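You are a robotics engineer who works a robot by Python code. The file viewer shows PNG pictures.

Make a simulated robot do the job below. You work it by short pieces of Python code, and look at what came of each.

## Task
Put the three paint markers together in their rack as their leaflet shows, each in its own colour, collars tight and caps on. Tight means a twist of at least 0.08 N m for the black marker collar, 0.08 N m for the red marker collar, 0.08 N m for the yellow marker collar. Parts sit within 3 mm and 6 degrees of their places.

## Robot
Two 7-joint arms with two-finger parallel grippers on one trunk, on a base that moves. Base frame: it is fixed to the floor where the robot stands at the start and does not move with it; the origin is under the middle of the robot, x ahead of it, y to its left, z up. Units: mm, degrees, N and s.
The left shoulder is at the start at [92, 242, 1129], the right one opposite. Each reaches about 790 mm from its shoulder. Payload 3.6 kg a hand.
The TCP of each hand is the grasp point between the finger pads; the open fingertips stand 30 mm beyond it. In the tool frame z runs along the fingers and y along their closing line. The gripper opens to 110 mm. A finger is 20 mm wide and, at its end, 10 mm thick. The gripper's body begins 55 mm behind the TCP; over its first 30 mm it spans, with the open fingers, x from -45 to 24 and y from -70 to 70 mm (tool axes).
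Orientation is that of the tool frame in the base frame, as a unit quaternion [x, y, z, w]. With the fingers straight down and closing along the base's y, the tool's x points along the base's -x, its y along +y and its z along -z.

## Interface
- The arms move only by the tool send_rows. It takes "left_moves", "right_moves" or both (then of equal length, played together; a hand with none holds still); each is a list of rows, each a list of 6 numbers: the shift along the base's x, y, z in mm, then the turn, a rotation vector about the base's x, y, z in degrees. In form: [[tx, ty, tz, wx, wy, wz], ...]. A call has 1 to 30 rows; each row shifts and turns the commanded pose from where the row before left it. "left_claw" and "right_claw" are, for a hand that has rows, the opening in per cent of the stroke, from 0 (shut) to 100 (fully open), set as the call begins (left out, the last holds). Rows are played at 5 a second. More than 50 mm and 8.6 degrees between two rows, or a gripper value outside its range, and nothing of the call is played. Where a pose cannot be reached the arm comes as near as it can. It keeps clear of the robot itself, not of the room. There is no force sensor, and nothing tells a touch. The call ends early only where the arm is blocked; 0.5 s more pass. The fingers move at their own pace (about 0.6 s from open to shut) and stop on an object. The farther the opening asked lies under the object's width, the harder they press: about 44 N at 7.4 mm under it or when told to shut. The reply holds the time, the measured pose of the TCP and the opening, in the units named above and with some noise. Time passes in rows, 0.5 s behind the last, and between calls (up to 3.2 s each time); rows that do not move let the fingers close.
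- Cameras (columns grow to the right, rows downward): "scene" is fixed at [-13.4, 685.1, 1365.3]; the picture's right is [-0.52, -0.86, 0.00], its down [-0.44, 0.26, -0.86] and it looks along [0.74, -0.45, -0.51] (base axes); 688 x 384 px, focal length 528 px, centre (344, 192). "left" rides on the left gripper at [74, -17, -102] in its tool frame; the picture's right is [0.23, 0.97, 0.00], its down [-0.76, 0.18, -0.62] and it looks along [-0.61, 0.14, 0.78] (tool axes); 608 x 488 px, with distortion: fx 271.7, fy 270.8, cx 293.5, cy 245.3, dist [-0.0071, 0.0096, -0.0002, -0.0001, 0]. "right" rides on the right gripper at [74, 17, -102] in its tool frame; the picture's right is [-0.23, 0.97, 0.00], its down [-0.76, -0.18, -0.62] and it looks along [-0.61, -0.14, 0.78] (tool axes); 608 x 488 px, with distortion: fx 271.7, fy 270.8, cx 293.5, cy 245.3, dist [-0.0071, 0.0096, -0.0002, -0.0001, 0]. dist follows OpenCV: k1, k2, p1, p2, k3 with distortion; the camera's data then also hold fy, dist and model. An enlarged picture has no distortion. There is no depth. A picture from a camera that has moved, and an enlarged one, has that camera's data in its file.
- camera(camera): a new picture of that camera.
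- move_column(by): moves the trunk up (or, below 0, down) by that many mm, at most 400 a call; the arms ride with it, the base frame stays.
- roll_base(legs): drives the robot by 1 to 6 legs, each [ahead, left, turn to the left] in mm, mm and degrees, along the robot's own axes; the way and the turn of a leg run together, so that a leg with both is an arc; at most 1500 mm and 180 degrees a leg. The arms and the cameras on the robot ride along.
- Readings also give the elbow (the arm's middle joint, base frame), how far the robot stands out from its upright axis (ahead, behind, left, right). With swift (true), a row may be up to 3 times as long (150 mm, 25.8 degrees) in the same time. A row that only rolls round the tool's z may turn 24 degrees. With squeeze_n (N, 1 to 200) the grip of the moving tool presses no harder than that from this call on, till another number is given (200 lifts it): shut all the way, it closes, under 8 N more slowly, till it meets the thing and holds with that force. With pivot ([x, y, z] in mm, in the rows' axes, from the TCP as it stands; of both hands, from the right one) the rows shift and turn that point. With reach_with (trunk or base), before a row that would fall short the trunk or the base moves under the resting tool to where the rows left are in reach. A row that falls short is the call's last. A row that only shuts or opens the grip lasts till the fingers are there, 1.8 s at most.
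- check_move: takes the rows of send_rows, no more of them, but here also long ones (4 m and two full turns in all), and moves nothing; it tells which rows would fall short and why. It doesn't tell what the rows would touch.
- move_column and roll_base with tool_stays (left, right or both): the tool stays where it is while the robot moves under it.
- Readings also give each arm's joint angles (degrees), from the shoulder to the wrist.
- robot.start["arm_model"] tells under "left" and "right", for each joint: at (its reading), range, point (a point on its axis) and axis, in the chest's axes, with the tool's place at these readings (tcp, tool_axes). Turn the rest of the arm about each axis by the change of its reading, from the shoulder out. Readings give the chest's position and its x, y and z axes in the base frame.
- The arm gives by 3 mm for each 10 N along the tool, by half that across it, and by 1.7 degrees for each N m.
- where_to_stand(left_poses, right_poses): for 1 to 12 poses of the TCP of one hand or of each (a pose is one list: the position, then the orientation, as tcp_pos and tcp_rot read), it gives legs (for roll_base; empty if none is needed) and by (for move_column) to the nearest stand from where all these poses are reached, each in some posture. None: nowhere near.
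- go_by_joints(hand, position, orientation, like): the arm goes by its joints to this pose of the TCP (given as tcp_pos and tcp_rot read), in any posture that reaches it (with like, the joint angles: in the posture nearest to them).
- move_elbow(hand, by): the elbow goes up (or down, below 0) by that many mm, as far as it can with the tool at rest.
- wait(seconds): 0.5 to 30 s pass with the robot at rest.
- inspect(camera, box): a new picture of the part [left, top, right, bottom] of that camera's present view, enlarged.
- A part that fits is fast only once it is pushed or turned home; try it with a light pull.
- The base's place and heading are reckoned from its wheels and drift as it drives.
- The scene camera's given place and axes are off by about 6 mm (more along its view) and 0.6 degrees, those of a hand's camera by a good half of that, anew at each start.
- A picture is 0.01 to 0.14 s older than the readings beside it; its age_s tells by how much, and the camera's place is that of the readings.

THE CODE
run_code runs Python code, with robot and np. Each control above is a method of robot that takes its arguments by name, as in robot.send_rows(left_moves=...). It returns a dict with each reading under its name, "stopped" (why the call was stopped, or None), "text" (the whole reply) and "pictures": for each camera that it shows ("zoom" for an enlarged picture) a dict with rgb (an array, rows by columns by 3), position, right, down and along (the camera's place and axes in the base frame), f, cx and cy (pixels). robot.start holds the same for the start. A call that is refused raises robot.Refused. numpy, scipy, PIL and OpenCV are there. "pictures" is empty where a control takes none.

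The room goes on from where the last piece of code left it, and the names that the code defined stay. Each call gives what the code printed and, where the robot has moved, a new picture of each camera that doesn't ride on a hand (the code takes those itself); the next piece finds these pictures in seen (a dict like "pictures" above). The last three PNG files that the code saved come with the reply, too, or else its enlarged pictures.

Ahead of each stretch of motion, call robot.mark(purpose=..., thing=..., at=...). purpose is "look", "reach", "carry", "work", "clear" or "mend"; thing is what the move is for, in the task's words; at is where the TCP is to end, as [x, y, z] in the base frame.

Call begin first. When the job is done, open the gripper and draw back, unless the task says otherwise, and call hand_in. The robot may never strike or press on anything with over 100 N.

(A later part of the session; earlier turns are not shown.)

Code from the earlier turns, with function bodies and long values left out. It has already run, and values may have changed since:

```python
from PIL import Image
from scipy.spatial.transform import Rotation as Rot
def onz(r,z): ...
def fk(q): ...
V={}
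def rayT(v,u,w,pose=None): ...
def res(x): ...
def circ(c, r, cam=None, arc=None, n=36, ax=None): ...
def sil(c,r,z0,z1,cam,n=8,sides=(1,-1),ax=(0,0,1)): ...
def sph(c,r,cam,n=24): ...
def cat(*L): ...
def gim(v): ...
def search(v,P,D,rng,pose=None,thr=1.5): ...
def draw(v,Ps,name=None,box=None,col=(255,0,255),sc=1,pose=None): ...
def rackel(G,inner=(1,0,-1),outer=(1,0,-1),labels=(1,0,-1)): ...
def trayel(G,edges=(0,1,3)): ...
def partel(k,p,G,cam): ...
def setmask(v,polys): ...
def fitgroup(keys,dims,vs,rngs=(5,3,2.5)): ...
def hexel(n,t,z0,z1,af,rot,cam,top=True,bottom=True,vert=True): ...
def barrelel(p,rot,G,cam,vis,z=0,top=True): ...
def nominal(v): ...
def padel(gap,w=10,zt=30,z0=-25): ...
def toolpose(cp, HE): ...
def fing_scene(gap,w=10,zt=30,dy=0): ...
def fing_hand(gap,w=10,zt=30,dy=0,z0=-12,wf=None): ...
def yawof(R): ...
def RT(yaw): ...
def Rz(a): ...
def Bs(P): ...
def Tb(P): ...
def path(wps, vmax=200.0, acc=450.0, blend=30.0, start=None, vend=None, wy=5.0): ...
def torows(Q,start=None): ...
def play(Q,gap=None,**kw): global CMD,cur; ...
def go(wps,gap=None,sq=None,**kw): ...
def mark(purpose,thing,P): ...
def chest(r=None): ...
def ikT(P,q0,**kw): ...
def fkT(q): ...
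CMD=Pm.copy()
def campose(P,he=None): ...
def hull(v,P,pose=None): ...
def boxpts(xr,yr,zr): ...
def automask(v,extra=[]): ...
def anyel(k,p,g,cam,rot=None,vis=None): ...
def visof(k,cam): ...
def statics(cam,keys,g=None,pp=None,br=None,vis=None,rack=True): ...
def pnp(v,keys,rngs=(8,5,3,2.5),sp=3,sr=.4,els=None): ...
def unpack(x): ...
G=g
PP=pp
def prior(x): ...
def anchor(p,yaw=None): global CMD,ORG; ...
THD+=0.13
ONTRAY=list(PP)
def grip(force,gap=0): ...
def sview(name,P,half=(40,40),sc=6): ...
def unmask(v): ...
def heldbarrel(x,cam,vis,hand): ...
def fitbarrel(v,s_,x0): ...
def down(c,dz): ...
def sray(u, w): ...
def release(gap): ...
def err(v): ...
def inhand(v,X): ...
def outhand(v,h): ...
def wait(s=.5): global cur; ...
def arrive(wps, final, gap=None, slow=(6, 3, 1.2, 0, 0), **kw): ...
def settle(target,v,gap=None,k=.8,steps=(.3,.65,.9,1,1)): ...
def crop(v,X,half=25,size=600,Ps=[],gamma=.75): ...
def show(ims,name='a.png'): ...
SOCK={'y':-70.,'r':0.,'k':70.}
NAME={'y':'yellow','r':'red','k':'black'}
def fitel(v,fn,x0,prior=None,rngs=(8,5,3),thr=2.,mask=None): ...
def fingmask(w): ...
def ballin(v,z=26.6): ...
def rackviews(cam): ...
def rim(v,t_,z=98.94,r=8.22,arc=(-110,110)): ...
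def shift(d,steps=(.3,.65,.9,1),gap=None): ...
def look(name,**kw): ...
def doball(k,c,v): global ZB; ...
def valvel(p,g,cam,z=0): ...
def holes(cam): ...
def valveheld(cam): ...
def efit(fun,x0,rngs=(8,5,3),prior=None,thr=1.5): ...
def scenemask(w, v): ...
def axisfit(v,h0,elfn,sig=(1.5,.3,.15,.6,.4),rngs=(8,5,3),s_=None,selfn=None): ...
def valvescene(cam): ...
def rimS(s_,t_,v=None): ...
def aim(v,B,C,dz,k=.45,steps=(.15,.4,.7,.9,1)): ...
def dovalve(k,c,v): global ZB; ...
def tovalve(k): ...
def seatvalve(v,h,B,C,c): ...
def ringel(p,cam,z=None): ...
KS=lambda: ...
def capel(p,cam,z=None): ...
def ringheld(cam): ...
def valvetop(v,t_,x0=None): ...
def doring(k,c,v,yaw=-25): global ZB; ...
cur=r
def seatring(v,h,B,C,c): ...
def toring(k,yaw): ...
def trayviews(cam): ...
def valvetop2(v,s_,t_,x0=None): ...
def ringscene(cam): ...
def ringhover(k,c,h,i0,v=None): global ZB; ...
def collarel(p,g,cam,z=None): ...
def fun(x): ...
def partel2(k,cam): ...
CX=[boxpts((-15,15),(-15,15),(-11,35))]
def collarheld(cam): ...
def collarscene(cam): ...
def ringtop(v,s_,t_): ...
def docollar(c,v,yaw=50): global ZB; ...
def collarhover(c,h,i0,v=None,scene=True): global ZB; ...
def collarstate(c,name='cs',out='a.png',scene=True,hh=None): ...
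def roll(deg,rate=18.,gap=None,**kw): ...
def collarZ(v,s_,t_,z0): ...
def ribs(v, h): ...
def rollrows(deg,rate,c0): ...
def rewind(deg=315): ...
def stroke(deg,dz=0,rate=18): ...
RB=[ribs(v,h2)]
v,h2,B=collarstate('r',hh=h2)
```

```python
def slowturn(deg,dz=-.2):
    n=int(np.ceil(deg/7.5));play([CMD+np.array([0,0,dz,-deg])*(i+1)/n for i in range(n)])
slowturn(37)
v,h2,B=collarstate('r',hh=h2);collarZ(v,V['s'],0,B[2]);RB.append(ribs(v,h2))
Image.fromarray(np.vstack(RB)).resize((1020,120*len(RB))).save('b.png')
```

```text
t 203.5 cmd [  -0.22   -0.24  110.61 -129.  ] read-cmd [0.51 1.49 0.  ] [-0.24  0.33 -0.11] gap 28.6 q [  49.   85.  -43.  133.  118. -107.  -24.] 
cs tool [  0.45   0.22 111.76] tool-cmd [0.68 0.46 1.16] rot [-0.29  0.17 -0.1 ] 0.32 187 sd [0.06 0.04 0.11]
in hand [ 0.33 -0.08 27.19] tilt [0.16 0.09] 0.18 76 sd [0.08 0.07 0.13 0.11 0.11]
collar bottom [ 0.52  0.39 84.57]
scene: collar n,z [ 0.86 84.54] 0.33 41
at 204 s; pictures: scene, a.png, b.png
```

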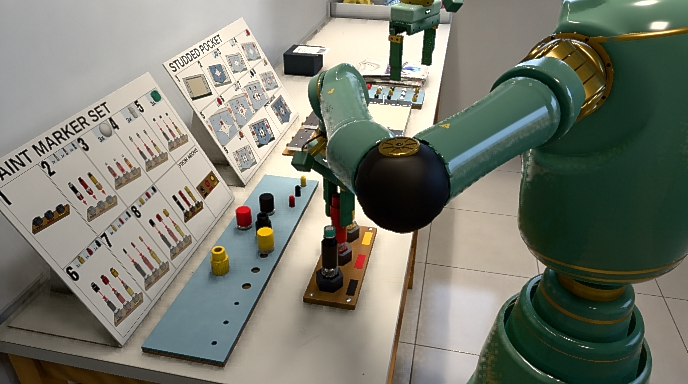

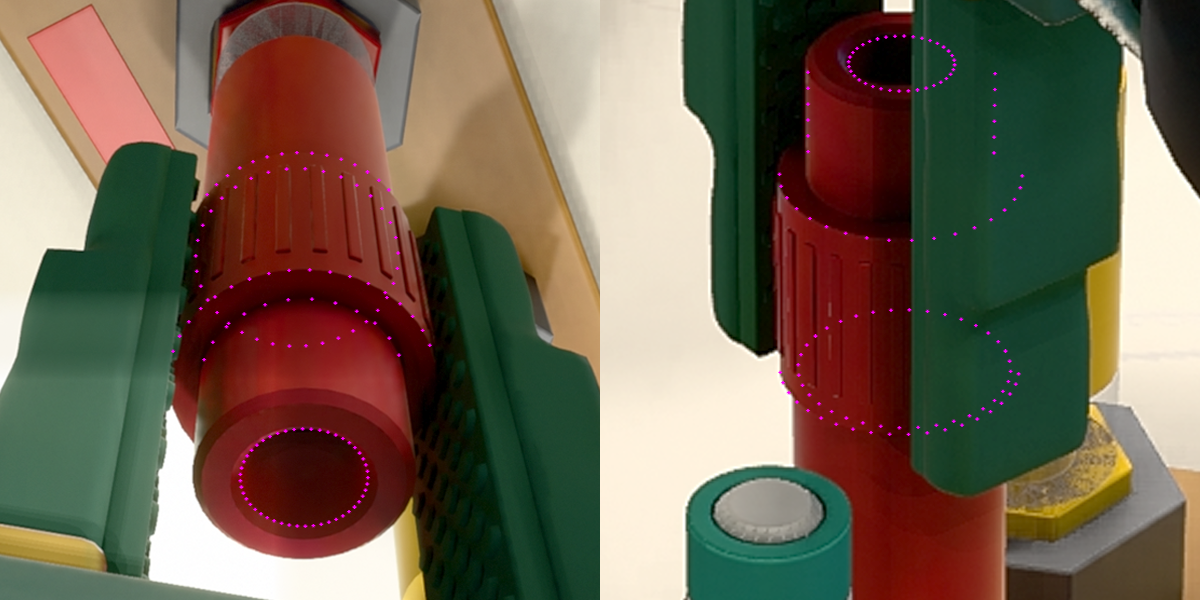

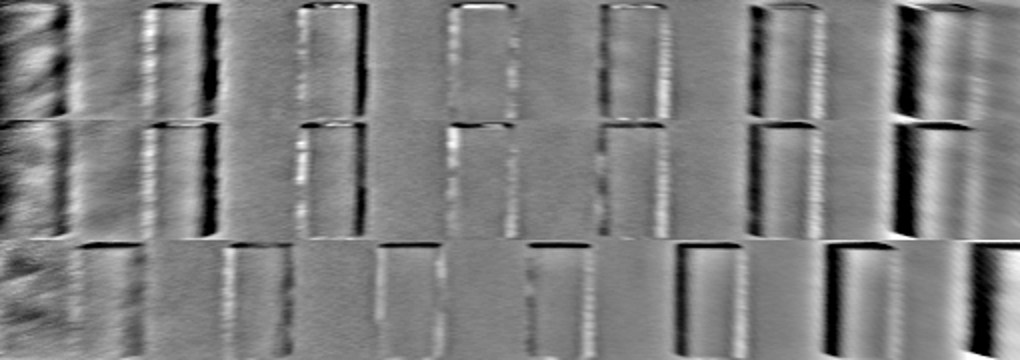

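```python
def ribphase(im):
    g=im[15:55].astype(float).mean(0)-128;a=np.arange(-62,40,.2);m=(a>-50)&(a<25)
    e=np.abs(g)[m];return np.angle((e*np.exp(2j*np.pi*a[m]/15)).sum())/2/np.pi*15
print([round(ribphase(r_),1) for r_ in RB])
c0=CMD.copy()
play([c0,c0+[0,0,0,-2],c0+[0,0,0,-4],c0+[0,0,0,-6]],0,squeeze_n=22)
v,h2,B=collarstate('r',hh=h2);collarZ(v,V['s'],0,B[2]);RB.append(ribs(v,h2))
print([round(ribphase(r_),1) for r_ in RB])
Image.fromarray(np.vstack(RB)).resize((1020,120*len(RB))).save('b.png')
```

```text
[np.float64(2.5), np.float64(2.3), np.float64(7.3)]
t 205.0 cmd [  -0.22   -0.24  110.61 -135.  ] read-cmd [ 0.3   1.57 -0.1 ] [-0.11  0.35 -0.03] gap 28.0 q [  49.   85.  -43.  133.  118. -108.  -30.] 
cs tool [  0.24   0.33 111.77] tool-cmd [0.47 0.57 1.16] rot [-0.17  0.09  0.05] 0.31 177 sd [0.06 0.05 0.1 ]
in hand [-0.09 -0.04 27.12] tilt [0.27 0.06] 0.2 75 sd [0.08 0.07 0.13 0.11 0.1 ]
collar bottom [ 0.11  0.21 84.65]
scene: collar n,z [ 0.17 84.83] 0.42 35
[np.float64(2.5), np.float64(2.3), np.float64(7.3), np.float64(1.9)]
at 205 s; pictures: scene, a.png, b.png
```

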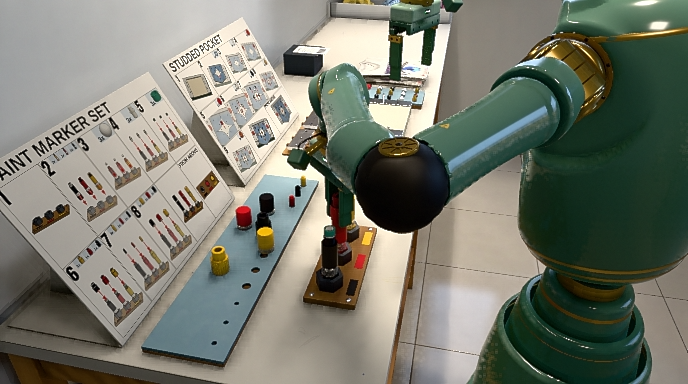

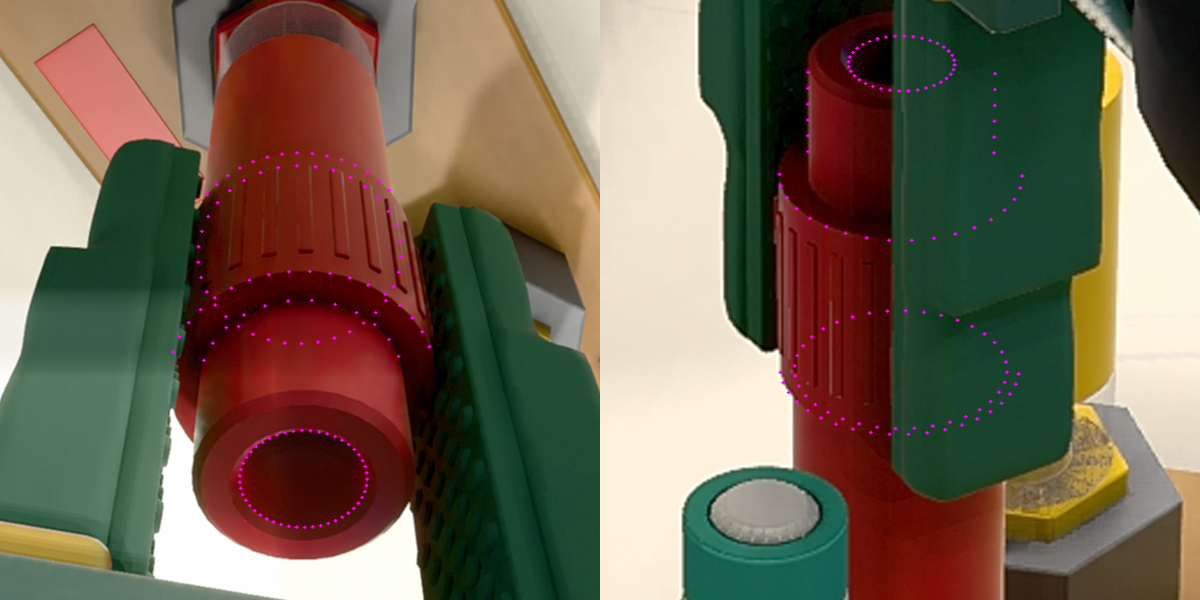

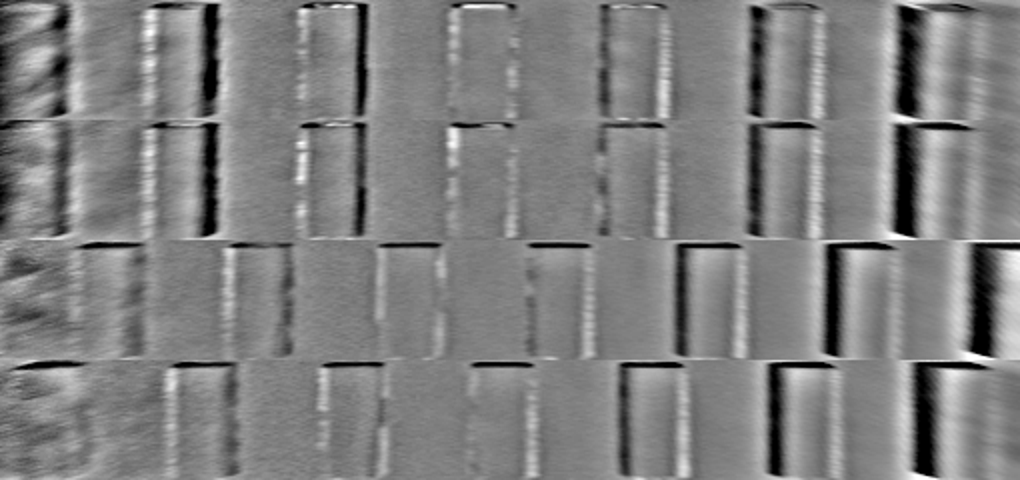

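```python
c0=CMD.copy()
play([c0+[0,0,0,-2.5],c0+[0,0,0,-5]])
v,h2,B=collarstate('r',hh=h2);RB.append(ribs(v,h2))
print([round(ribphase(r_),1) for r_ in RB],cur['left_joint angles'])
Image.fromarray(np.vstack(RB[2:])).resize((1020,120*len(RB[2:]))).save('b.png')
```

```text
t 205.7 cmd [  -0.22   -0.24  110.61 -140.  ] read-cmd [-0.62 -1.38  0.5 ] [0.01 0.23 0.51] gap 28.0 q [  49.   85.  -43.  133.  118. -108.  -34.] 
cs tool [ -0.2   -0.24 111.87] tool-cmd [ 0.02 -0.    1.26] rot [-0.13  0.15  0.68] 0.33 168 sd [0.06 0.06 0.12]
in hand [ 0.45 -0.08 27.18] tilt [0.37 0.02] 0.2 77 sd [0.08 0.07 0.13 0.11 0.11]
collar bottom [ 0.02  0.05 84.69]
[np.float64(2.5), np.float64(2.3), np.float64(7.3), np.float64(1.9), np.float64(-2.5)] [48.8, 84.8, -42.8, 133.3, 118.0, -108.0, -33.9]
at 206 s; pictures: scene, a.png, b.png
```

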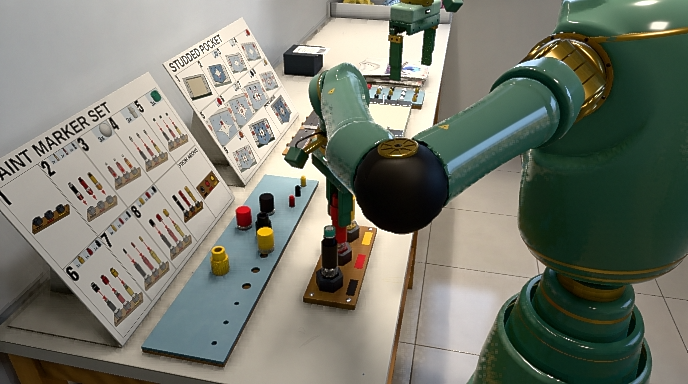

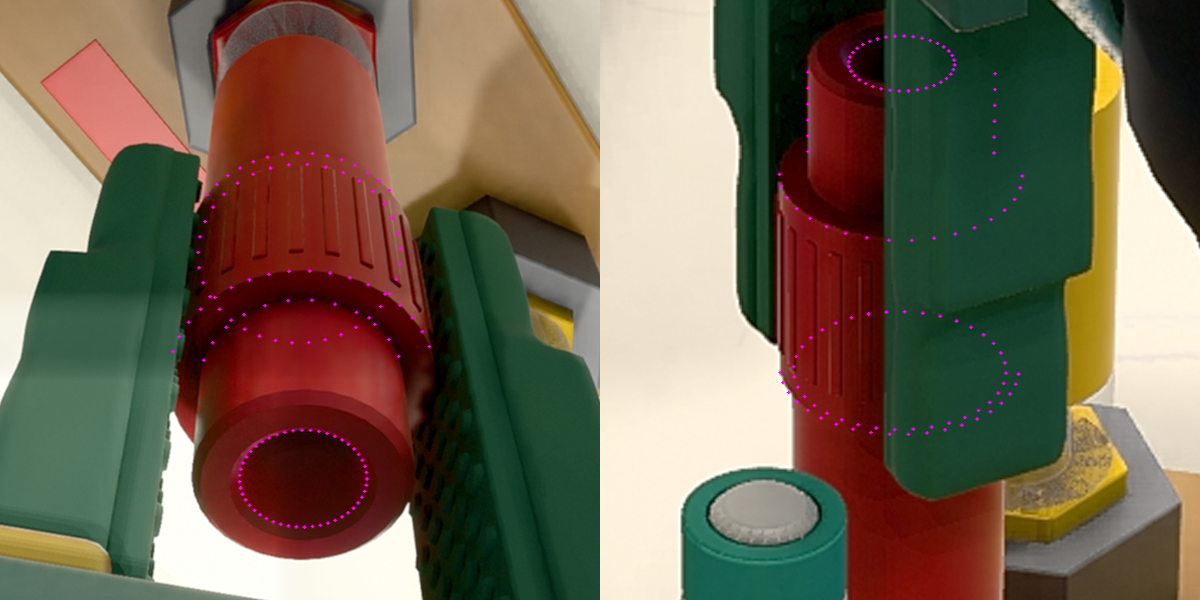

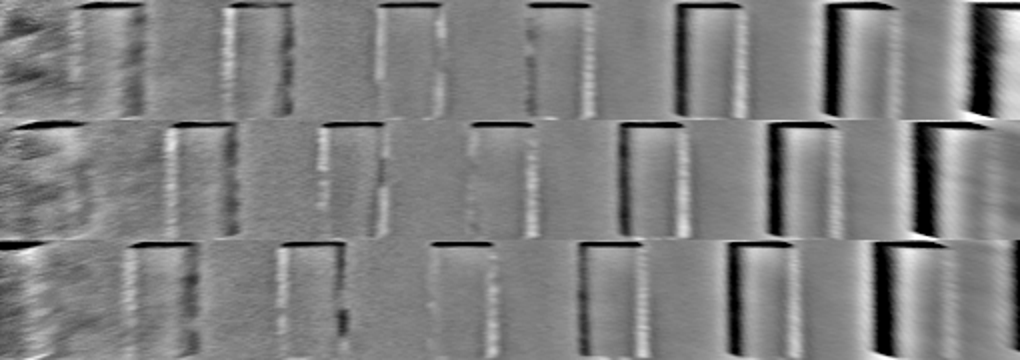

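```python
mark('clear','red marker collar',[0,0,175])
Q=path([[CMD[0],CMD[1],178,CMD[3]+25]],vmax=160)
play(np.vstack([CMD,Q]),44,squeeze_n=200)
def jointplan(P,like,verbose=True):
    qc=np.array(cur['left_joint angles']);qm,e,_=ikT(np.array(P,float),like,qref=np.array(like,float),g=.5)
    print('target q',qm.round(),round(e,2))
    for u in np.linspace(0,1,9):
        p,R,el=fkT(qc+(qm-qc)*u)
        if verbose: print(p.round(),'tips',(p+30*R[:,2]).round(),'tilt',np.degrees(np.arccos(-R[2,2])).round(),'elbow',el.round())
    return qm
def byjoints(P,qm):
    global CMD,cur
    P=np.array(P,float)
    r=robot.go_by_joints(hand='left',position=[float(x) for x in Bs(P)],orientation=[float(x) for x in Rot.from_matrix(Rz(THD)@RT(P[3])).as_quat()],like=[float(x) for x in qm])
    cur=r;CMD=P.copy();print('t',r['time'],r['stopped'],'read-cmd',Tb(r['left_tcp_pos'])-P[:3],np.round(r['left_joint angles']),'elbow',Tb(r['left_elbow']).round())
Pn=[*PP['ycollar'],110,50]
qm=jointplan(Pn,[120,66,-115,80,120,-100,115])
```

```text
t 208.0 cmd [  -0.22   -0.24  178.   -115.  ] read-cmd [-0.66 -0.32  1.61] [-0.04  0.23 -0.05] gap 43.6 q [  60.   84.  -39.  134.  137. -123.   -0.] 
target q [ 116.   72. -116.   84.  124.  -94.  113.] 0.0
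[ -2.   0. 180.] tips [ -2.   0. 150.] tilt 0.0 elbow [-117.  261.  321.]
[ 19.  -4. 169.] tips [ 17.  -5. 139.] tilt 4.0 elbow [-109.  256.  318.]
[ 40.  -5. 157.] tips [ 37.  -7. 127.] tilt 6.0 elbow [-101.  250.  317.]
[ 62.  -4. 144.] tips [ 59.  -7. 115.] tilt 8.0 elbow [-92. 243. 318.]
[ 85.   1. 132.] tips [ 82.  -2. 103.] tilt 8.0 elbow [-84. 237. 321.]
[110.  11. 122.] tips [107.   8.  92.] tilt 8.0 elbow [-77. 230. 326.]
[135.  26. 114.] tips [133.  24.  84.] tilt 6.0 elbow [-71. 224. 334.]
[162.  48. 109.] tips [160.  47.  79.] tilt 4.0 elbow [-65. 219. 343.]
code81:10: RuntimeWarning: invalid value encountered in arccos
  if verbose: print(p.round(),'tips',(p+30*R[:,2]).round(),'tilt',np.degrees(np.arccos(-R[2,2])).round(),'elbow',el.round())
[188.  77. 110.] tips [188.  77.  80.] tilt nan elbow [-61. 214. 354.]
at 208 s; pictures: scene
```

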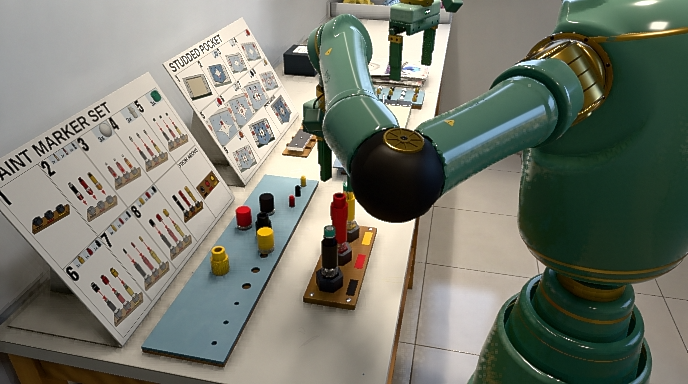

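```python
Pn=[*PP['ycollar'],170,50]
qm=jointplan(Pn,[132,72,-115,85,130,-110,120])
qc=np.array(cur['left_joint angles'])
zs=[(fkT(qc+(qm-qc)*u)[0]) for u in np.linspace(0,1,21)]
assert min(p[2] for p in zs if p[0]<70)>168
mark('reach','yellow marker collar',[*PP['ycollar'],34])
byjoints(Pn,qm)
arrive([],[*PP['ycollar'],76,50],slow=(5,1.5,0))
ZB=1.8
v=look('yca',els=trayviews,out='a.png')
```

```text
target q [ 126.   72. -117.   84.  131. -105.  117.] 0.0
[ -2.   0. 180.] tips [ -2.   0. 150.] tilt 0.0 elbow [-117.  261.  321.]
[ 20.  -2. 174.] tips [ 19.  -3. 144.] tilt 3.0 elbow [-109.  256.  319.]
[ 42.  -3. 167.] tips [ 40.  -5. 138.] tilt 5.0 elbow [-100.  249.  319.]
[ 65.  -1. 162.] tips [ 62.  -3. 132.] tilt 6.0 elbow [-92. 243. 322.]
[ 89.   4. 157.] tips [ 86.   2. 128.] tilt 7.0 elbow [-84. 236. 328.]
[113.  14. 155.] tips [111.  12. 125.] tilt 6.0 elbow [-77. 230. 336.]
[138.  29. 156.] tips [136.  27. 126.] tilt 5.0 elbow [-71. 224. 347.]
[164.  49. 160.] tips [162.  48. 130.] tilt 3.0 elbow [-67. 220. 359.]
[188.  77. 170.] tips [188.  77. 140.] tilt nan elbow [-66. 216. 374.]
Traceback (most recent call last):
  File "code82", line 6, in <module>
    assert min(p[2] for p in zs if p[0]<70)>168
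           ^^^^^^^^^^^^^^^^^^^^^^^^^^^^^^^^^^^^
AssertionError
at 208 s; pictures: none, as the robot has not moved
```

```python
Pn=[*PP['ycollar'],195,50]
qm=jointplan(Pn,[135,72,-115,85,133,-113,120],False)
zs=[(fkT(qc+(qm-qc)*u)[0]) for u in np.linspace(0,1,21)]
print(min(p[2] for p in zs if p[0]<70));assert min(p[2] for p in zs if p[0]<70)>168
mark('reach','yellow marker collar',[*PP['ycollar'],34])
byjoints(Pn,qm)
arrive([],[*PP['ycollar'],76,50],slow=(5,1.5,0))
ZB=1.8
v=look('yca',els=trayviews,out='a.png')
```

```text
target q [ 129.   71. -118.   83.  134. -109.  119.] 0.0
169.27396898647876
t 210.6 None read-cmd [ 0.4   1.09 -0.99] [ 125.   72. -113.   83.  133. -111.  120.] elbow [-64. 217. 379.]
t 212.5 cmd [187.93  77.03  76.    50.  ] read-cmd [-0.33  0.4   0.51] [-0.11 -0.12 -0.01] gap 43.6 q [ 108.   71. -113.   83.  120.  -88.  111.] 
yca tool [187.99  77.26  77.56] tool-cmd [0.06 0.23 1.56] rot [ 0.03 -0.21  0.17] 0.29 213 sd [0.06 0.05 0.11]
at 213 s; pictures: scene, a.png
```

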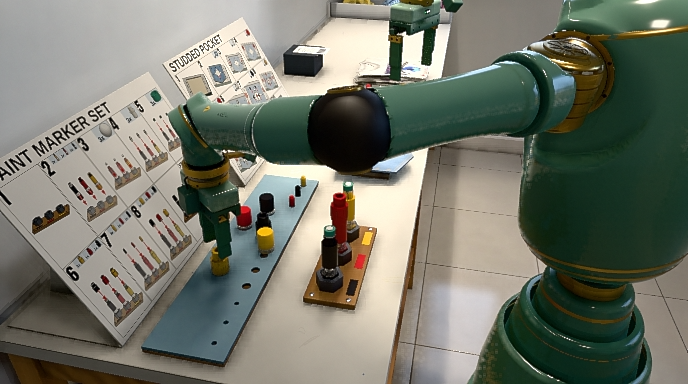

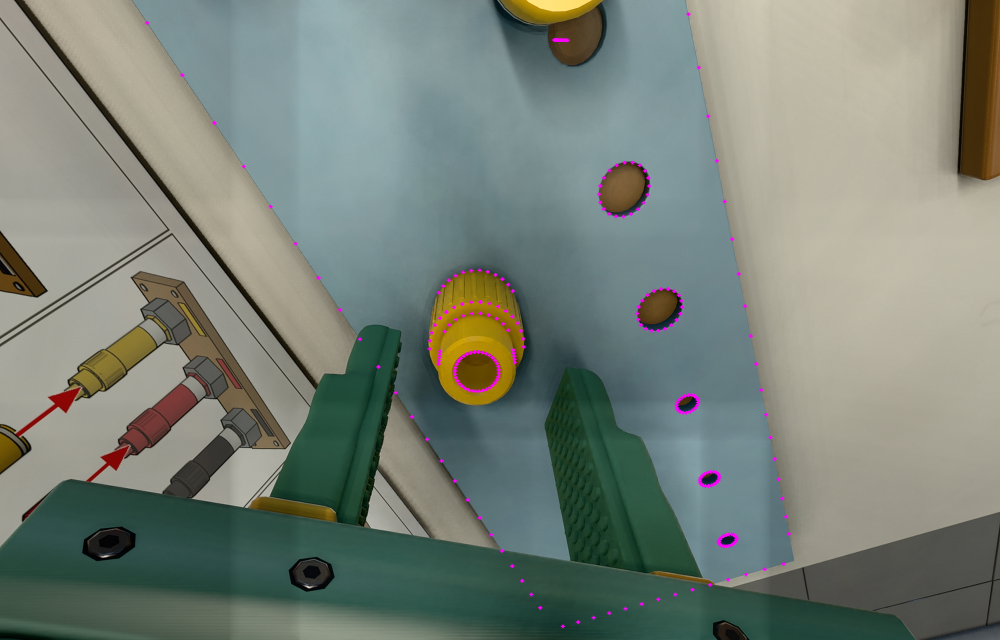

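```python
def docollar(c,v,yaw=50):
    global ZB
    k=c+'collar';e=err(v)
    go([np.r_[np.r_[PP[k],34]-e[:3]*[.5,.5,1],CMD[3]]],vmax=90,acc=200)
    grip(20);ONTRAY.remove(k)
    v=look(k+'g',extra=CX,els=trayviews);assert 26.5<cur['left_finger_gap']<30
    h,o,Q,P=axisfit(v,inhand(v,[*PP[k],G['tz']])*[1,0,1],collarheld,sig=(1.5,.3,.5,.6,.4));t_=SOCK[c]
    i0=crop(v,o+[0,0,22],33,500,Ps=P)
    mark('carry',NAME[c]+' marker collar',[0,t_,122])
    o=RT(yaw)@(h*[1,0,1]);fin=np.array([-o[0]-.3,t_-o[1],116.5+h[2]-ZB,yaw]);y0=CMD[3]
    arrive([[CMD[0],CMD[1],135,y0+(yaw-y0)*.2],[80,(CMD[1]+1.6*t_)/2.6,184,y0+(yaw-y0)*.7],[fin[0],fin[1],184,yaw]],fin,blend=[40,45,15],slow=(5,1.5,0,0))
    return h,i0
ONTRAY.remove('ycap')   # its place is refitted later
print(robot.check_move(left_moves=torows(np.array([[188,77,34,50],[188,77,135,50],[0,-70,184,44],[0,-70,120,44],[0,-70,118,-100],[0,-70,117,-271]])))['text'])
h,i0=docollar('y',v,44)
v,h,B,C=collarhover('y',h,i0)
print(Tb(cur['left_elbow']))
```

```text
every row is in reach
t 214.0 cmd [187.9   76.92  32.44  50.  ] read-cmd [ 0.78 -1.77  1.87] [-0.11 -0.12 -0.01] gap 43.6 q [ 107.   69. -118.   81.  118.  -80.  107.] 
t 215.3 cmd [187.9   76.92  32.44  50.  ] read-cmd [ 0.12  0.22 -0.93] [-0.11 -0.   -0.01] gap 27.3 q [ 107.   69. -118.   80.  119.  -80.  107.] 
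ycollarg tool [189.03  76.71  33.55] tool-cmd [ 1.13 -0.21  1.11] rot [0.05 0.06 0.16] 0.26 103 sd [0.08 0.08 0.08]
in hand [ 0.69 -0.02 33.73] tilt [-0.05  0.03] 0.16 75 sd [0.08 0.07 0.16 0.1  0.11]
t 218.6 cmd [  0.19 -69.52 148.43  44.  ] read-cmd [-0.75  0.21  0.78] [-0.23  0.   -0.01] gap 27.3 q [ 122.   71. -113.  132.  124. -100.  158.] 
ycolh tool [ -0.09 -69.45 149.77] tool-cmd [-0.29  0.07  1.35] rot [-0.12  0.2   0.11] 0.28 200 sd [0.09 0.08 0.09]
in hand [ 0.87 -0.02 33.68] tilt [0.11 0.02] 0.3 114 sd [0.06 0.08 0.07 0.09 0.11]
barrel [ -0.05 -69.97] 0.42 54 72
collar [ -0.82 -70.14 116.1 ] axis [ 0.26  0.22 57.3 ]
[-60.93 211.59 372.41]
at 219 s; pictures: scene, a.png
```

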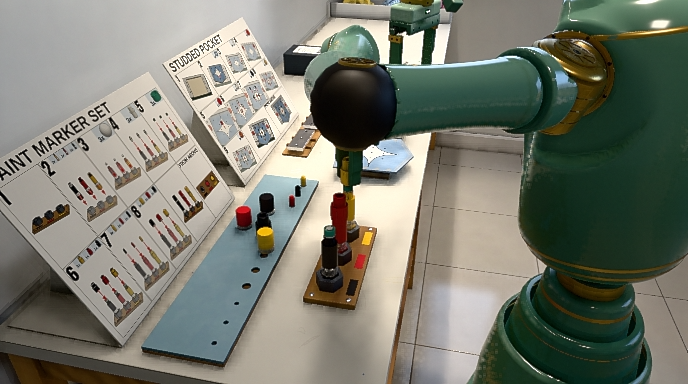

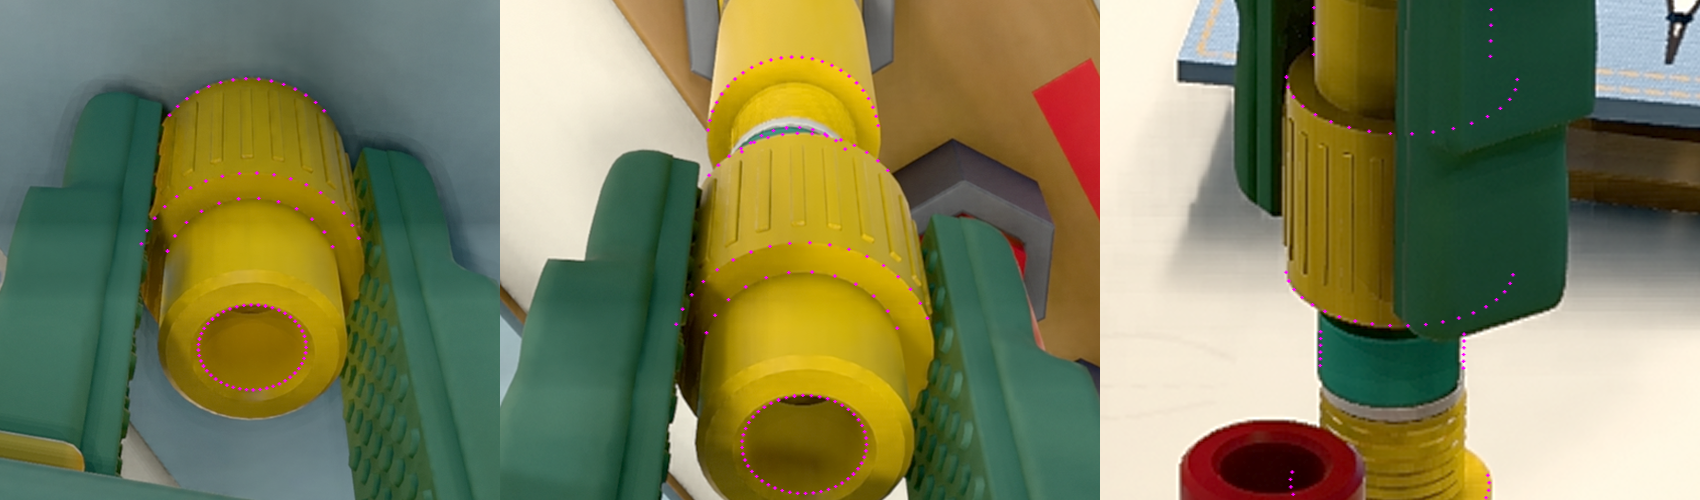

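```python
shift([.85,.1,-(B[2]-87.6)],(.05,.15,.3,.47,.64,.78,.89,.96,1))
v,h2,B=collarstate('y')
```

```text
t 220.6 cmd [  1.04 -69.42 119.93  44.  ] read-cmd [0.11 0.77 4.69] [-0.11  0.   -0.09] gap 27.3 q [ 121.   71. -117.  131.  118.  -95.  156.] 
cs tool [  1.37 -68.75 124.01] tool-cmd [0.32 0.67 4.09] rot [0.02 0.1  0.06] 0.3 158 sd [0.16 0.12 0.1 ]
in hand [ 0.97 -0.05 33.43] tilt [0.51 0.16] 0.25 79 sd [0.07 0.07 0.15 0.11 0.11]
collar bottom [  0.65 -69.45  90.59]
at 221 s; pictures: scene, a.png
```

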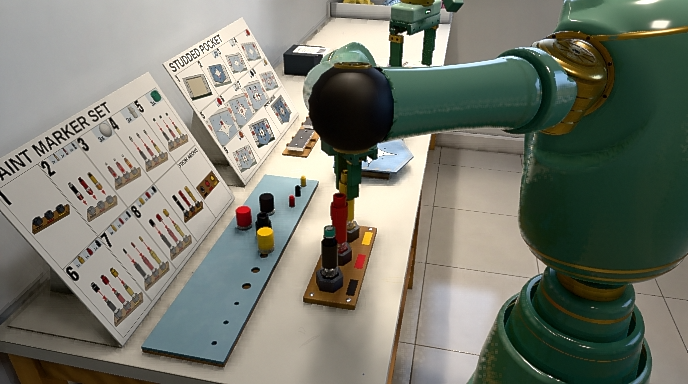

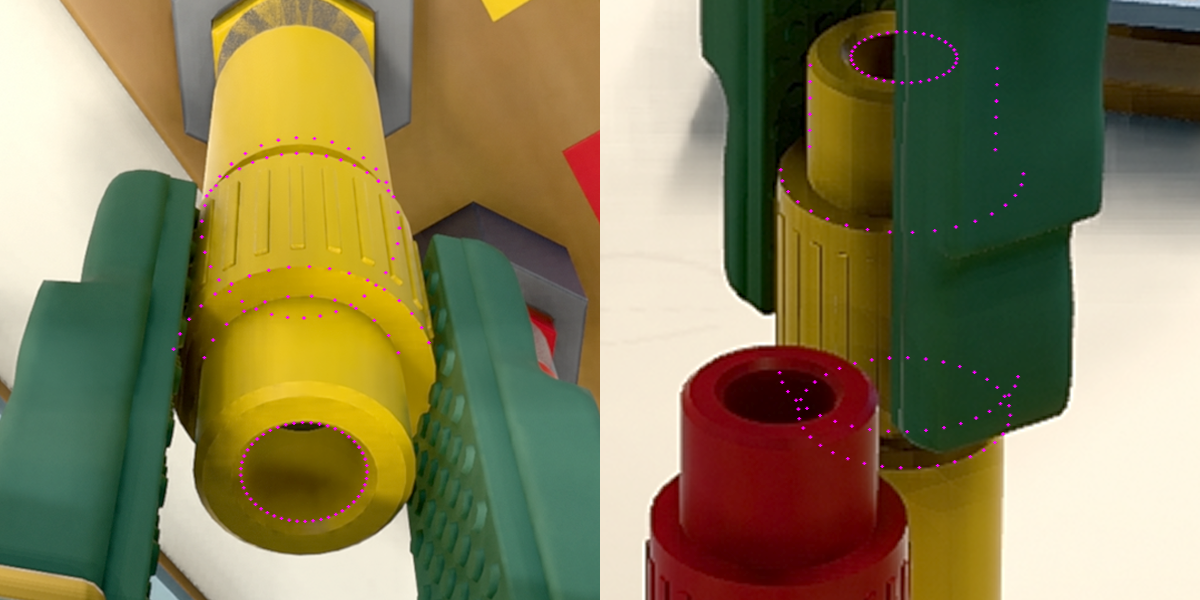

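```python
def stroke(deg,dz=0,rate=18,xy=None):
    c=CMD+[0,0,dz,-4]
    if xy is not None: c[:2]=xy
    play([c]+rollrows(-deg+4,rate,c))
def three(c,h2,v):
    t_=SOCK[c];mark('work',NAME[c]+' marker collar',[0,t_,118]);RB=[];z=90.6
    for i in range(3):
        if i:
            rewind();grip(20)
            v,h2,B=collarstate(c,hh=np.array([.4,0,CMD[2]+1.6-z]),out=None)
        RB.append(ribs(v,h2))
        stroke(315,-.6 if i==0 else -2.0,18,[-.35,t_-.15])
        v,h2,B=collarstate(c,hh=h2);RB.append(ribs(v,h2))
        print('stroke',i+1,'drop',round(z-B[2],2),'ribs',round(ribphase(RB[-2]),1),round(ribphase(RB[-1]),1));
        Image.fromarray(np.vstack(RB)).resize((510,50*len(RB))).save('b.png')
        assert abs(B[2]-(90.6-1.72*(i+1)))<.8
        z=90.6-1.72*(i+1)
    return v,h2,B
v,h2,B=three('y',h2,v)
```

```text
t 225.2 cmd [  -0.35  -70.15  119.33 -271.  ] read-cmd [ 0.62 -0.04  1.59] [ 0.26 -0.02  0.1 ] gap 27.3 q [  96.   72.  -90.  132.  120. -107. -153.] 
cs tool [  0.24 -69.79 122.09] tool-cmd [0.59 0.36 2.76] rot [0.42 0.01 0.38] 0.24 101 sd [0.17 0.21 0.13]
in hand [ 0.93 -0.07 33.31] tilt [0.36 0.1 ] 0.19 81 sd [0.07 0.08 0.14 0.11 0.11]
collar bottom [  0.3  -70.48  88.77]
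stroke 1 drop 1.83 ribs 1.6 -2.5
t 229.5 cmd [ -0.35 -70.15 119.33  44.  ] read-cmd [-1.08 -0.14  0.29] [0.   0.11 0.32] gap 40.6 q [ 123.   70. -119.  132.  117.  -94.  157.] 
t 230.6 cmd [ -0.35 -70.15 119.33  44.  ] read-cmd [-1.02 -0.63  0.29] [ 0.    0.11 -0.09] gap 27.9 q [ 123.   70. -119.  132.  117.  -94.  156.] 
cs tool [  0.14 -70.14 119.92] tool-cmd [0.49 0.01 0.6 ] rot [0.01 0.2  0.05] 0.33 147 sd [0.16 0.11 0.11]
in hand [ 0.04 -0.05 31.3 ] tilt [0.08 0.16] 0.38 81 sd [0.08 0.07 0.16 0.11 0.11]
collar bottom [  0.03 -70.19  88.63]
t 235.1 cmd [  -0.35  -70.15  117.33 -271.  ] read-cmd [-0.82 -0.99  0.09] [ 0.23 -0.28 -0.26] gap 27.9 q [  97.   72.  -91.  132.  119. -106. -153.] 
cs tool [ -0.35 -70.44 118.29] tool-cmd [-0.   -0.29  0.97] rot [ 0.4  -0.23 -0.09] 0.22 102 sd [0.16 0.2  0.13]
in hand [ 0.3  -0.09 30.96] tilt [0.27 0.09] 0.17 79 sd [0.08 0.08 0.14 0.11 0.11]
collar bottom [ -0.14 -70.53  87.33]
stroke 2 drop 1.55 ribs 1.8 -2.4
t 239.4 cmd [ -0.35 -70.15 117.33  44.  ] read-cmd [ 0.26 -0.38  0.69] [ 0.01  0.34 -0.01] gap 40.2 q [ 121.   70. -118.  132.  117.  -94.  156.] 
t 240.4 cmd [ -0.35 -70.15 117.33  44.  ] read-cmd [ 0.03 -0.87  0.89] [ 0.11 -0.12 -0.33] gap 27.6 q [ 121.   70. -118.  132.  116.  -94.  157.] 
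cs tool [  0.3  -71.   118.58] tool-cmd [ 0.65 -0.85  1.26] rot [ 0.18 -0.09 -0.24] 0.33 151 sd [0.16 0.11 0.1 ]
in hand [-0.3   0.06 31.11] tilt [ 0.4  -0.23] 0.44 73 sd [0.09 0.08 0.16 0.12 0.12]
collar bottom [  0.53 -70.66  87.48]
t 245.3 cmd [  -0.35  -70.15  115.33 -271.  ] read-cmd [-1.34  0.86  0.59] [ 0.02 -0.36 -0.63] gap 27.6 q [  96.   72.  -90.  132.  118. -105. -154.] 
cs tool [ -0.28 -70.02 116.07] tool-cmd [0.07 0.13 0.74] rot [ 0.15 -0.32 -0.35] 0.19 96 sd [0.17 0.2  0.13]
in hand [-0.08 -0.02 30.8 ] tilt [ 0.47 -0.06] 0.17 77 sd [0.08 0.08 0.14 0.11 0.11]
collar bottom [ -0.09 -69.85  85.27]
stroke 3 drop 1.89 ribs 1.1 -3.3
at 245 s; pictures: scene, a.png, b.png
```

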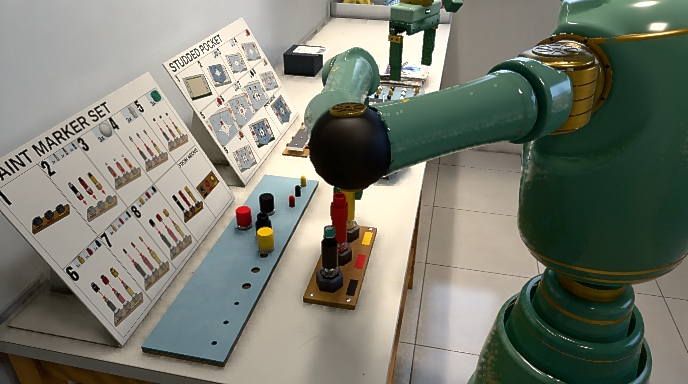

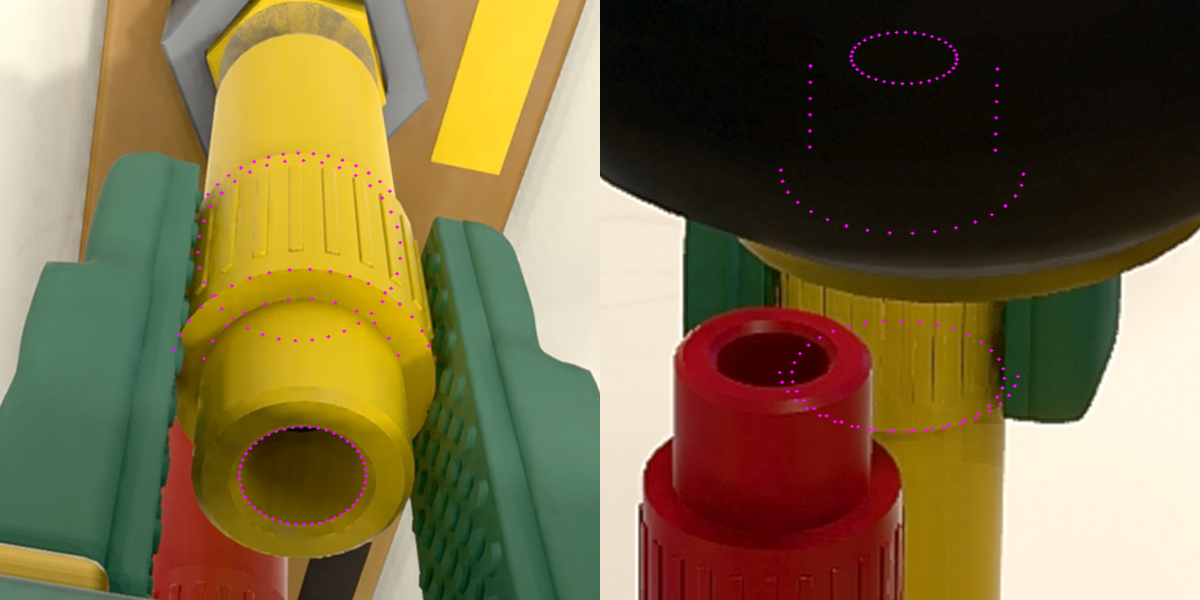

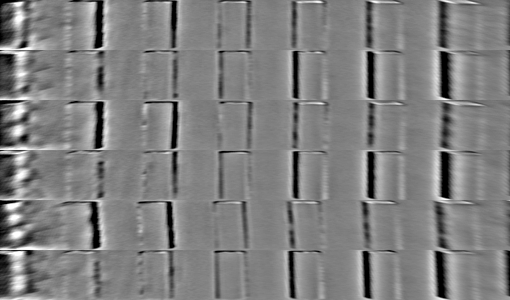

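```python
def final(c):
    t_=SOCK[c]
    rewind();grip(20)
    v,h2,B=collarstate(c,hh=np.array([.2,0,CMD[2]+1.2-85.45]),out=None);RB=[ribs(v,h2)]
    c0=CMD+[0,0,-1.1,-4]
    Q=[c0]+[c0+[0,0,0,-x] for x in np.cumsum([10,16,18,18,18,18,16,12,9,8,7,6,6,5,4,3])]
    play(Q)
    v,h2,B=collarstate(c,hh=h2);RB.append(ribs(v,h2))
    Image.fromarray(np.vstack(RB)).resize((1020,100*len(RB))).save('b.png')
    return v,h2,B,RB
v,h2,B,RB=final('y')
```

```text
t 249.6 cmd [ -0.35 -70.15 115.33  44.  ] read-cmd [-0.69  1.48  0.49] [-0.   -0.11 -0.01] gap 39.9 q [ 118.   71. -116.  132.  116.  -94.  157.] 
t 250.5 cmd [ -0.35 -70.15 115.33  44.  ] read-cmd [-0.77  0.99  0.49] [-0.   -0.11 -0.33] gap 28.6 q [ 118.   70. -116.  132.  116.  -94.  157.] 
cs tool [ -0.04 -70.02 117.12] tool-cmd [0.31 0.13 1.79] rot [ 0.05 -0.07 -0.26] 0.35 142 sd [0.16 0.11 0.1 ]
in hand [ 0.48 -0.09 31.39] tilt [-0.1   0.03] 0.27 77 sd [0.08 0.08 0.15 0.11 0.11]
collar bottom [ -0.28 -70.39  85.73]
t 254.8 cmd [  -0.35  -70.15  114.23 -134.  ] read-cmd [-0.1  -0.44  0.39] [0.12 0.11 0.1 ] gap 28.2 q [ 107.   72. -103.  132.  117. -100.  -19.] 
cs tool [ -0.23 -70.27 115.36] tool-cmd [ 0.12 -0.12  1.14] rot [ 0.05 -0.1   0.21] 0.32 143 sd [0.09 0.07 0.12]
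in hand [ 0.34 -0.06 31.08] tilt [0.2  0.08] 0.26 72 sd [0.08 0.07 0.14 0.11 0.11]
collar bottom [  0.02 -69.96  84.28]
at 255 s; pictures: scene, a.png, b.png
```

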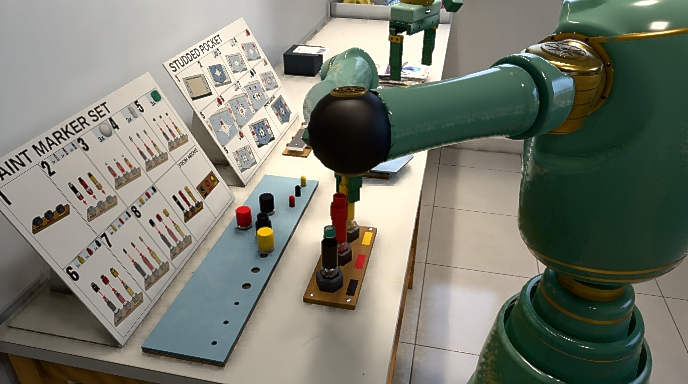

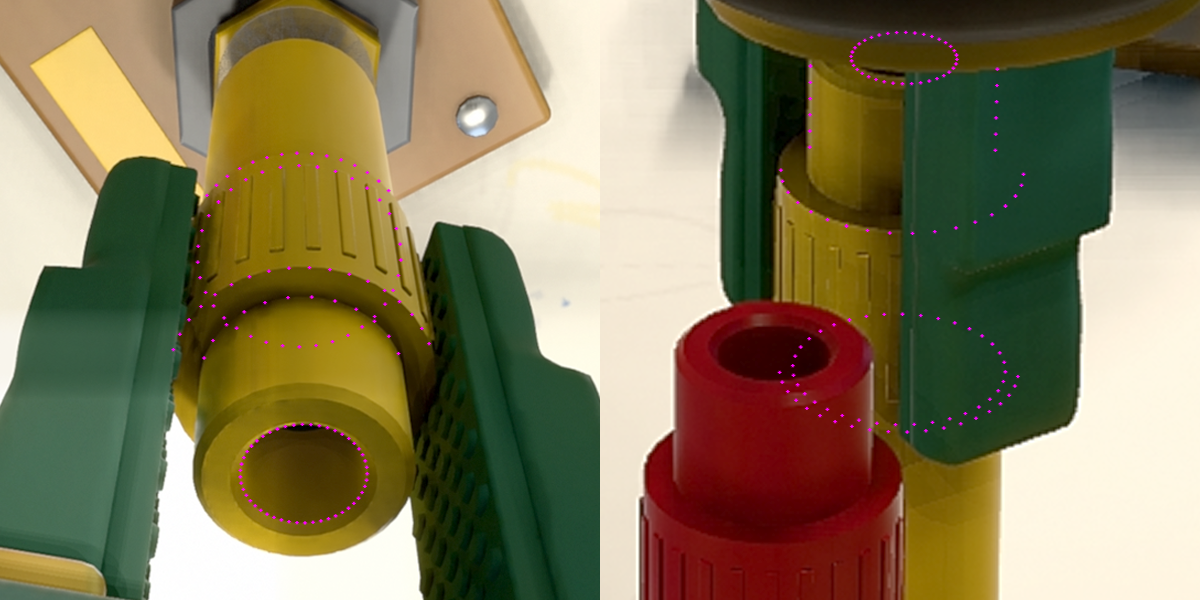

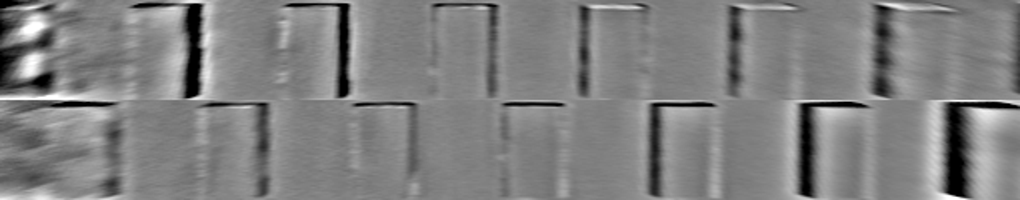

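```python
def confirm(c,h2,RB):
    c0=CMD.copy();play([c0+[0,0,0,-2.5],c0+[0,0,0,-5]])
    v,h2,B=collarstate(c,hh=h2,out=None);RB.append(ribs(v,h2))
    a,b=[r_[15:55].astype(float).mean(0)-128 for r_ in RB[-2:]]
    sh=np.arange(-37,38);cc=[(a[100:400]*b[100+s_:400+s_]).sum() for s_ in sh];print('ribs moved in hand',sh[np.argmax(cc)]*.2)
    Image.fromarray(np.vstack(RB)).resize((1020,100*len(RB))).save('b.png')
    return v
v=confirm('y',h2,RB)
```

```text
t 255.4 cmd [  -0.35  -70.15  114.23 -139.  ] read-cmd [-0.25 -0.72  0.29] [ 0.13  0.22 -0.08] gap 27.9 q [ 106.   72. -102.  132.  117. -100.  -24.] 
cs tool [ -0.31 -70.38 115.21] tool-cmd [ 0.04 -0.23  0.98] rot [ 0.06 -0.03  0.32] 0.39 146 sd [0.09 0.07 0.09]
in hand [ 0.6  -0.08 30.87] tilt [0.17 0.08] 0.27 69 sd [0.08 0.07 0.15 0.12 0.11]
collar bottom [  0.1  -69.89  84.34]
ribs moved in hand -5.0
at 255 s; pictures: scene, b.png
```

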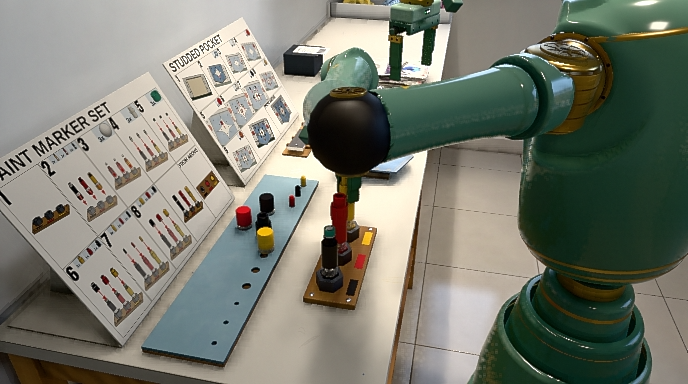

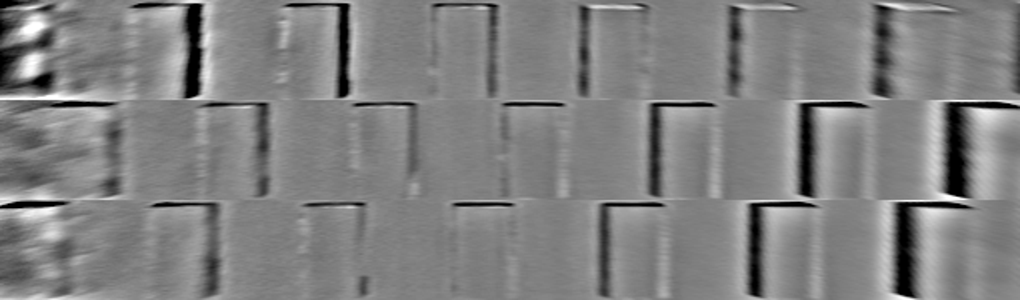

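```python
PP['ycap']=onz(rayT(V['s115'],782,579),37.4)[:2];print(PP['ycap'])
mark('clear','yellow marker collar',[0,-70,175])
release(44)
mark('reach','black marker collar',[*PP['kcollar'],34])
arrive([[CMD[0],CMD[1],186,CMD[3]+15],[110,-47,175,-65],[*PP['kcollar'],135,-43]],[*PP['kcollar'],77,-43],blend=[18,40,25],slow=(5,1.5,0))
ZB=1.3
v=look('kca',els=trayviews,out='a.png')
```

```text
[132.91   1.61]
t 255.9 cmd [  -0.35  -70.15  114.23 -139.  ] read-cmd [ 0.76 -0.18 -0.11] [ 0.23  0.1  -0.25] gap 44.0 q [ 106.   72. -102.  132.  117. -100.  -24.] 
t 260.8 cmd [151.71 -38.31  77.   -43.  ] read-cmd [ 0.67 -0.97  0.41] [ 0.08  0.08 -0.28] gap 44.0 q [ 106.   63. -108.   95.  117.  -90.   39.] 
kca tool [152.99 -38.64  77.91] tool-cmd [ 1.28 -0.33  0.91] rot [ 0.15 -0.04 -0.28] 0.34 165 sd [0.07 0.07 0.11]
at 261 s; pictures: scene, a.png
```

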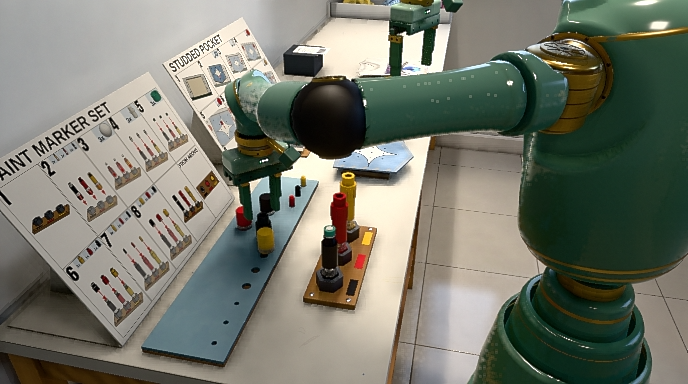

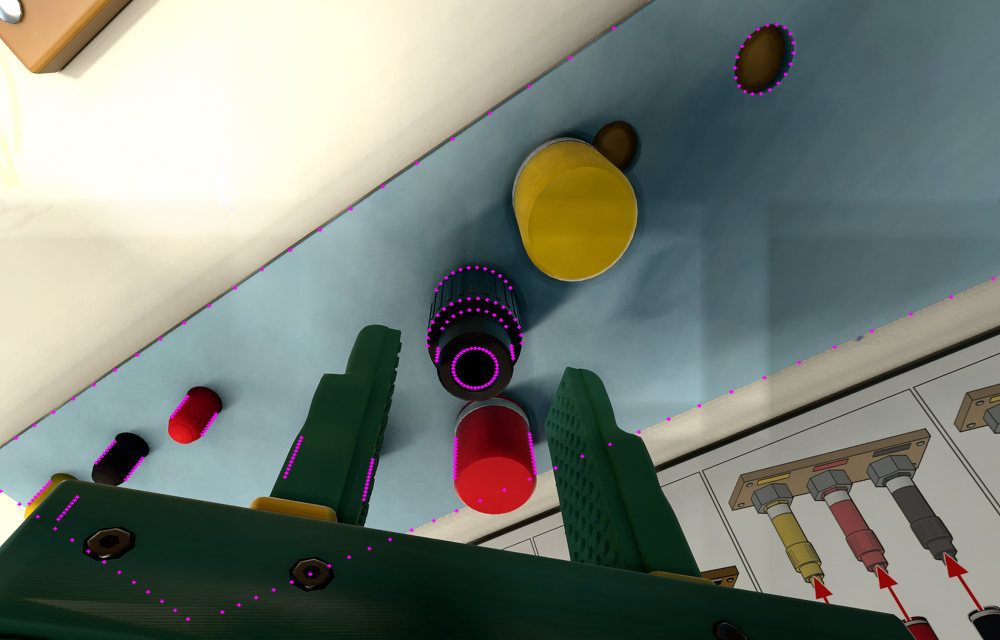

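```python
print(robot.check_move(left_moves=torows(np.array([[152,-38,34,-43],[152,-38,135,-25],[80,28,184,25],[0,70,184,55],[0,70,120,55],[0,70,118,-100],[0,70,117,-260]])))['text'])
h,i0=docollar('k',v,55)
v,h,B,C=collarhover('k',h,i0)
print(Tb(cur['left_elbow']))
```

```text
every row is in reach
t 262.1 cmd [151.07 -38.15  33.09 -43.  ] read-cmd [ 0.05 -0.39 -1.08] [ 0.16  0.16 -0.28] gap 44.0 q [ 102.   62. -111.   93.  113.  -82.   36.] 
t 263.9 cmd [151.07 -38.15  33.09 -43.  ] read-cmd [-1.2   0.21  0.02] [ 0.32  0.16 -0.4 ] gap 27.6 q [ 102.   62. -111.   93.  113.  -82.   36.] 
kcollarg tool [151.77 -38.86  33.66] tool-cmd [ 0.7  -0.71  0.57] rot [ 0.3   0.12 -0.27] 0.21 43 sd [0.04 0.13 0.26]
in hand [ 0.21 -0.04 33.99] tilt [-0.18 -0.05] 0.2 69 sd [0.08 0.08 0.16 0.12 0.12]
t 268.3 cmd [ -0.18  70.17 149.19  55.  ] read-cmd [ 0.21 -0.23  0.72] [-0.01  0.11 -0.14] gap 27.6 q [ 131.  101. -115.  132.  129. -119.  152.] 
kcolh tool [  0.84  71.27 149.85] tool-cmd [1.01 1.1  0.67] rot [-0.09  0.17 -0.14] 0.3 115 sd [0.07 0.1  0.14]
in hand [ 0.3  -0.03 33.73] tilt [-0.4 -0.1] 0.39 120 sd [0.06 0.08 0.05 0.09 0.11]
barrel [ 0.01 69.96] 0.31 66 72
collar [  0.59  70.95 116.13] axis [ 0.02 -0.3  57.3 ]
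[-182.27  292.2   311.61]
at 268 s; pictures: scene, a.png
```

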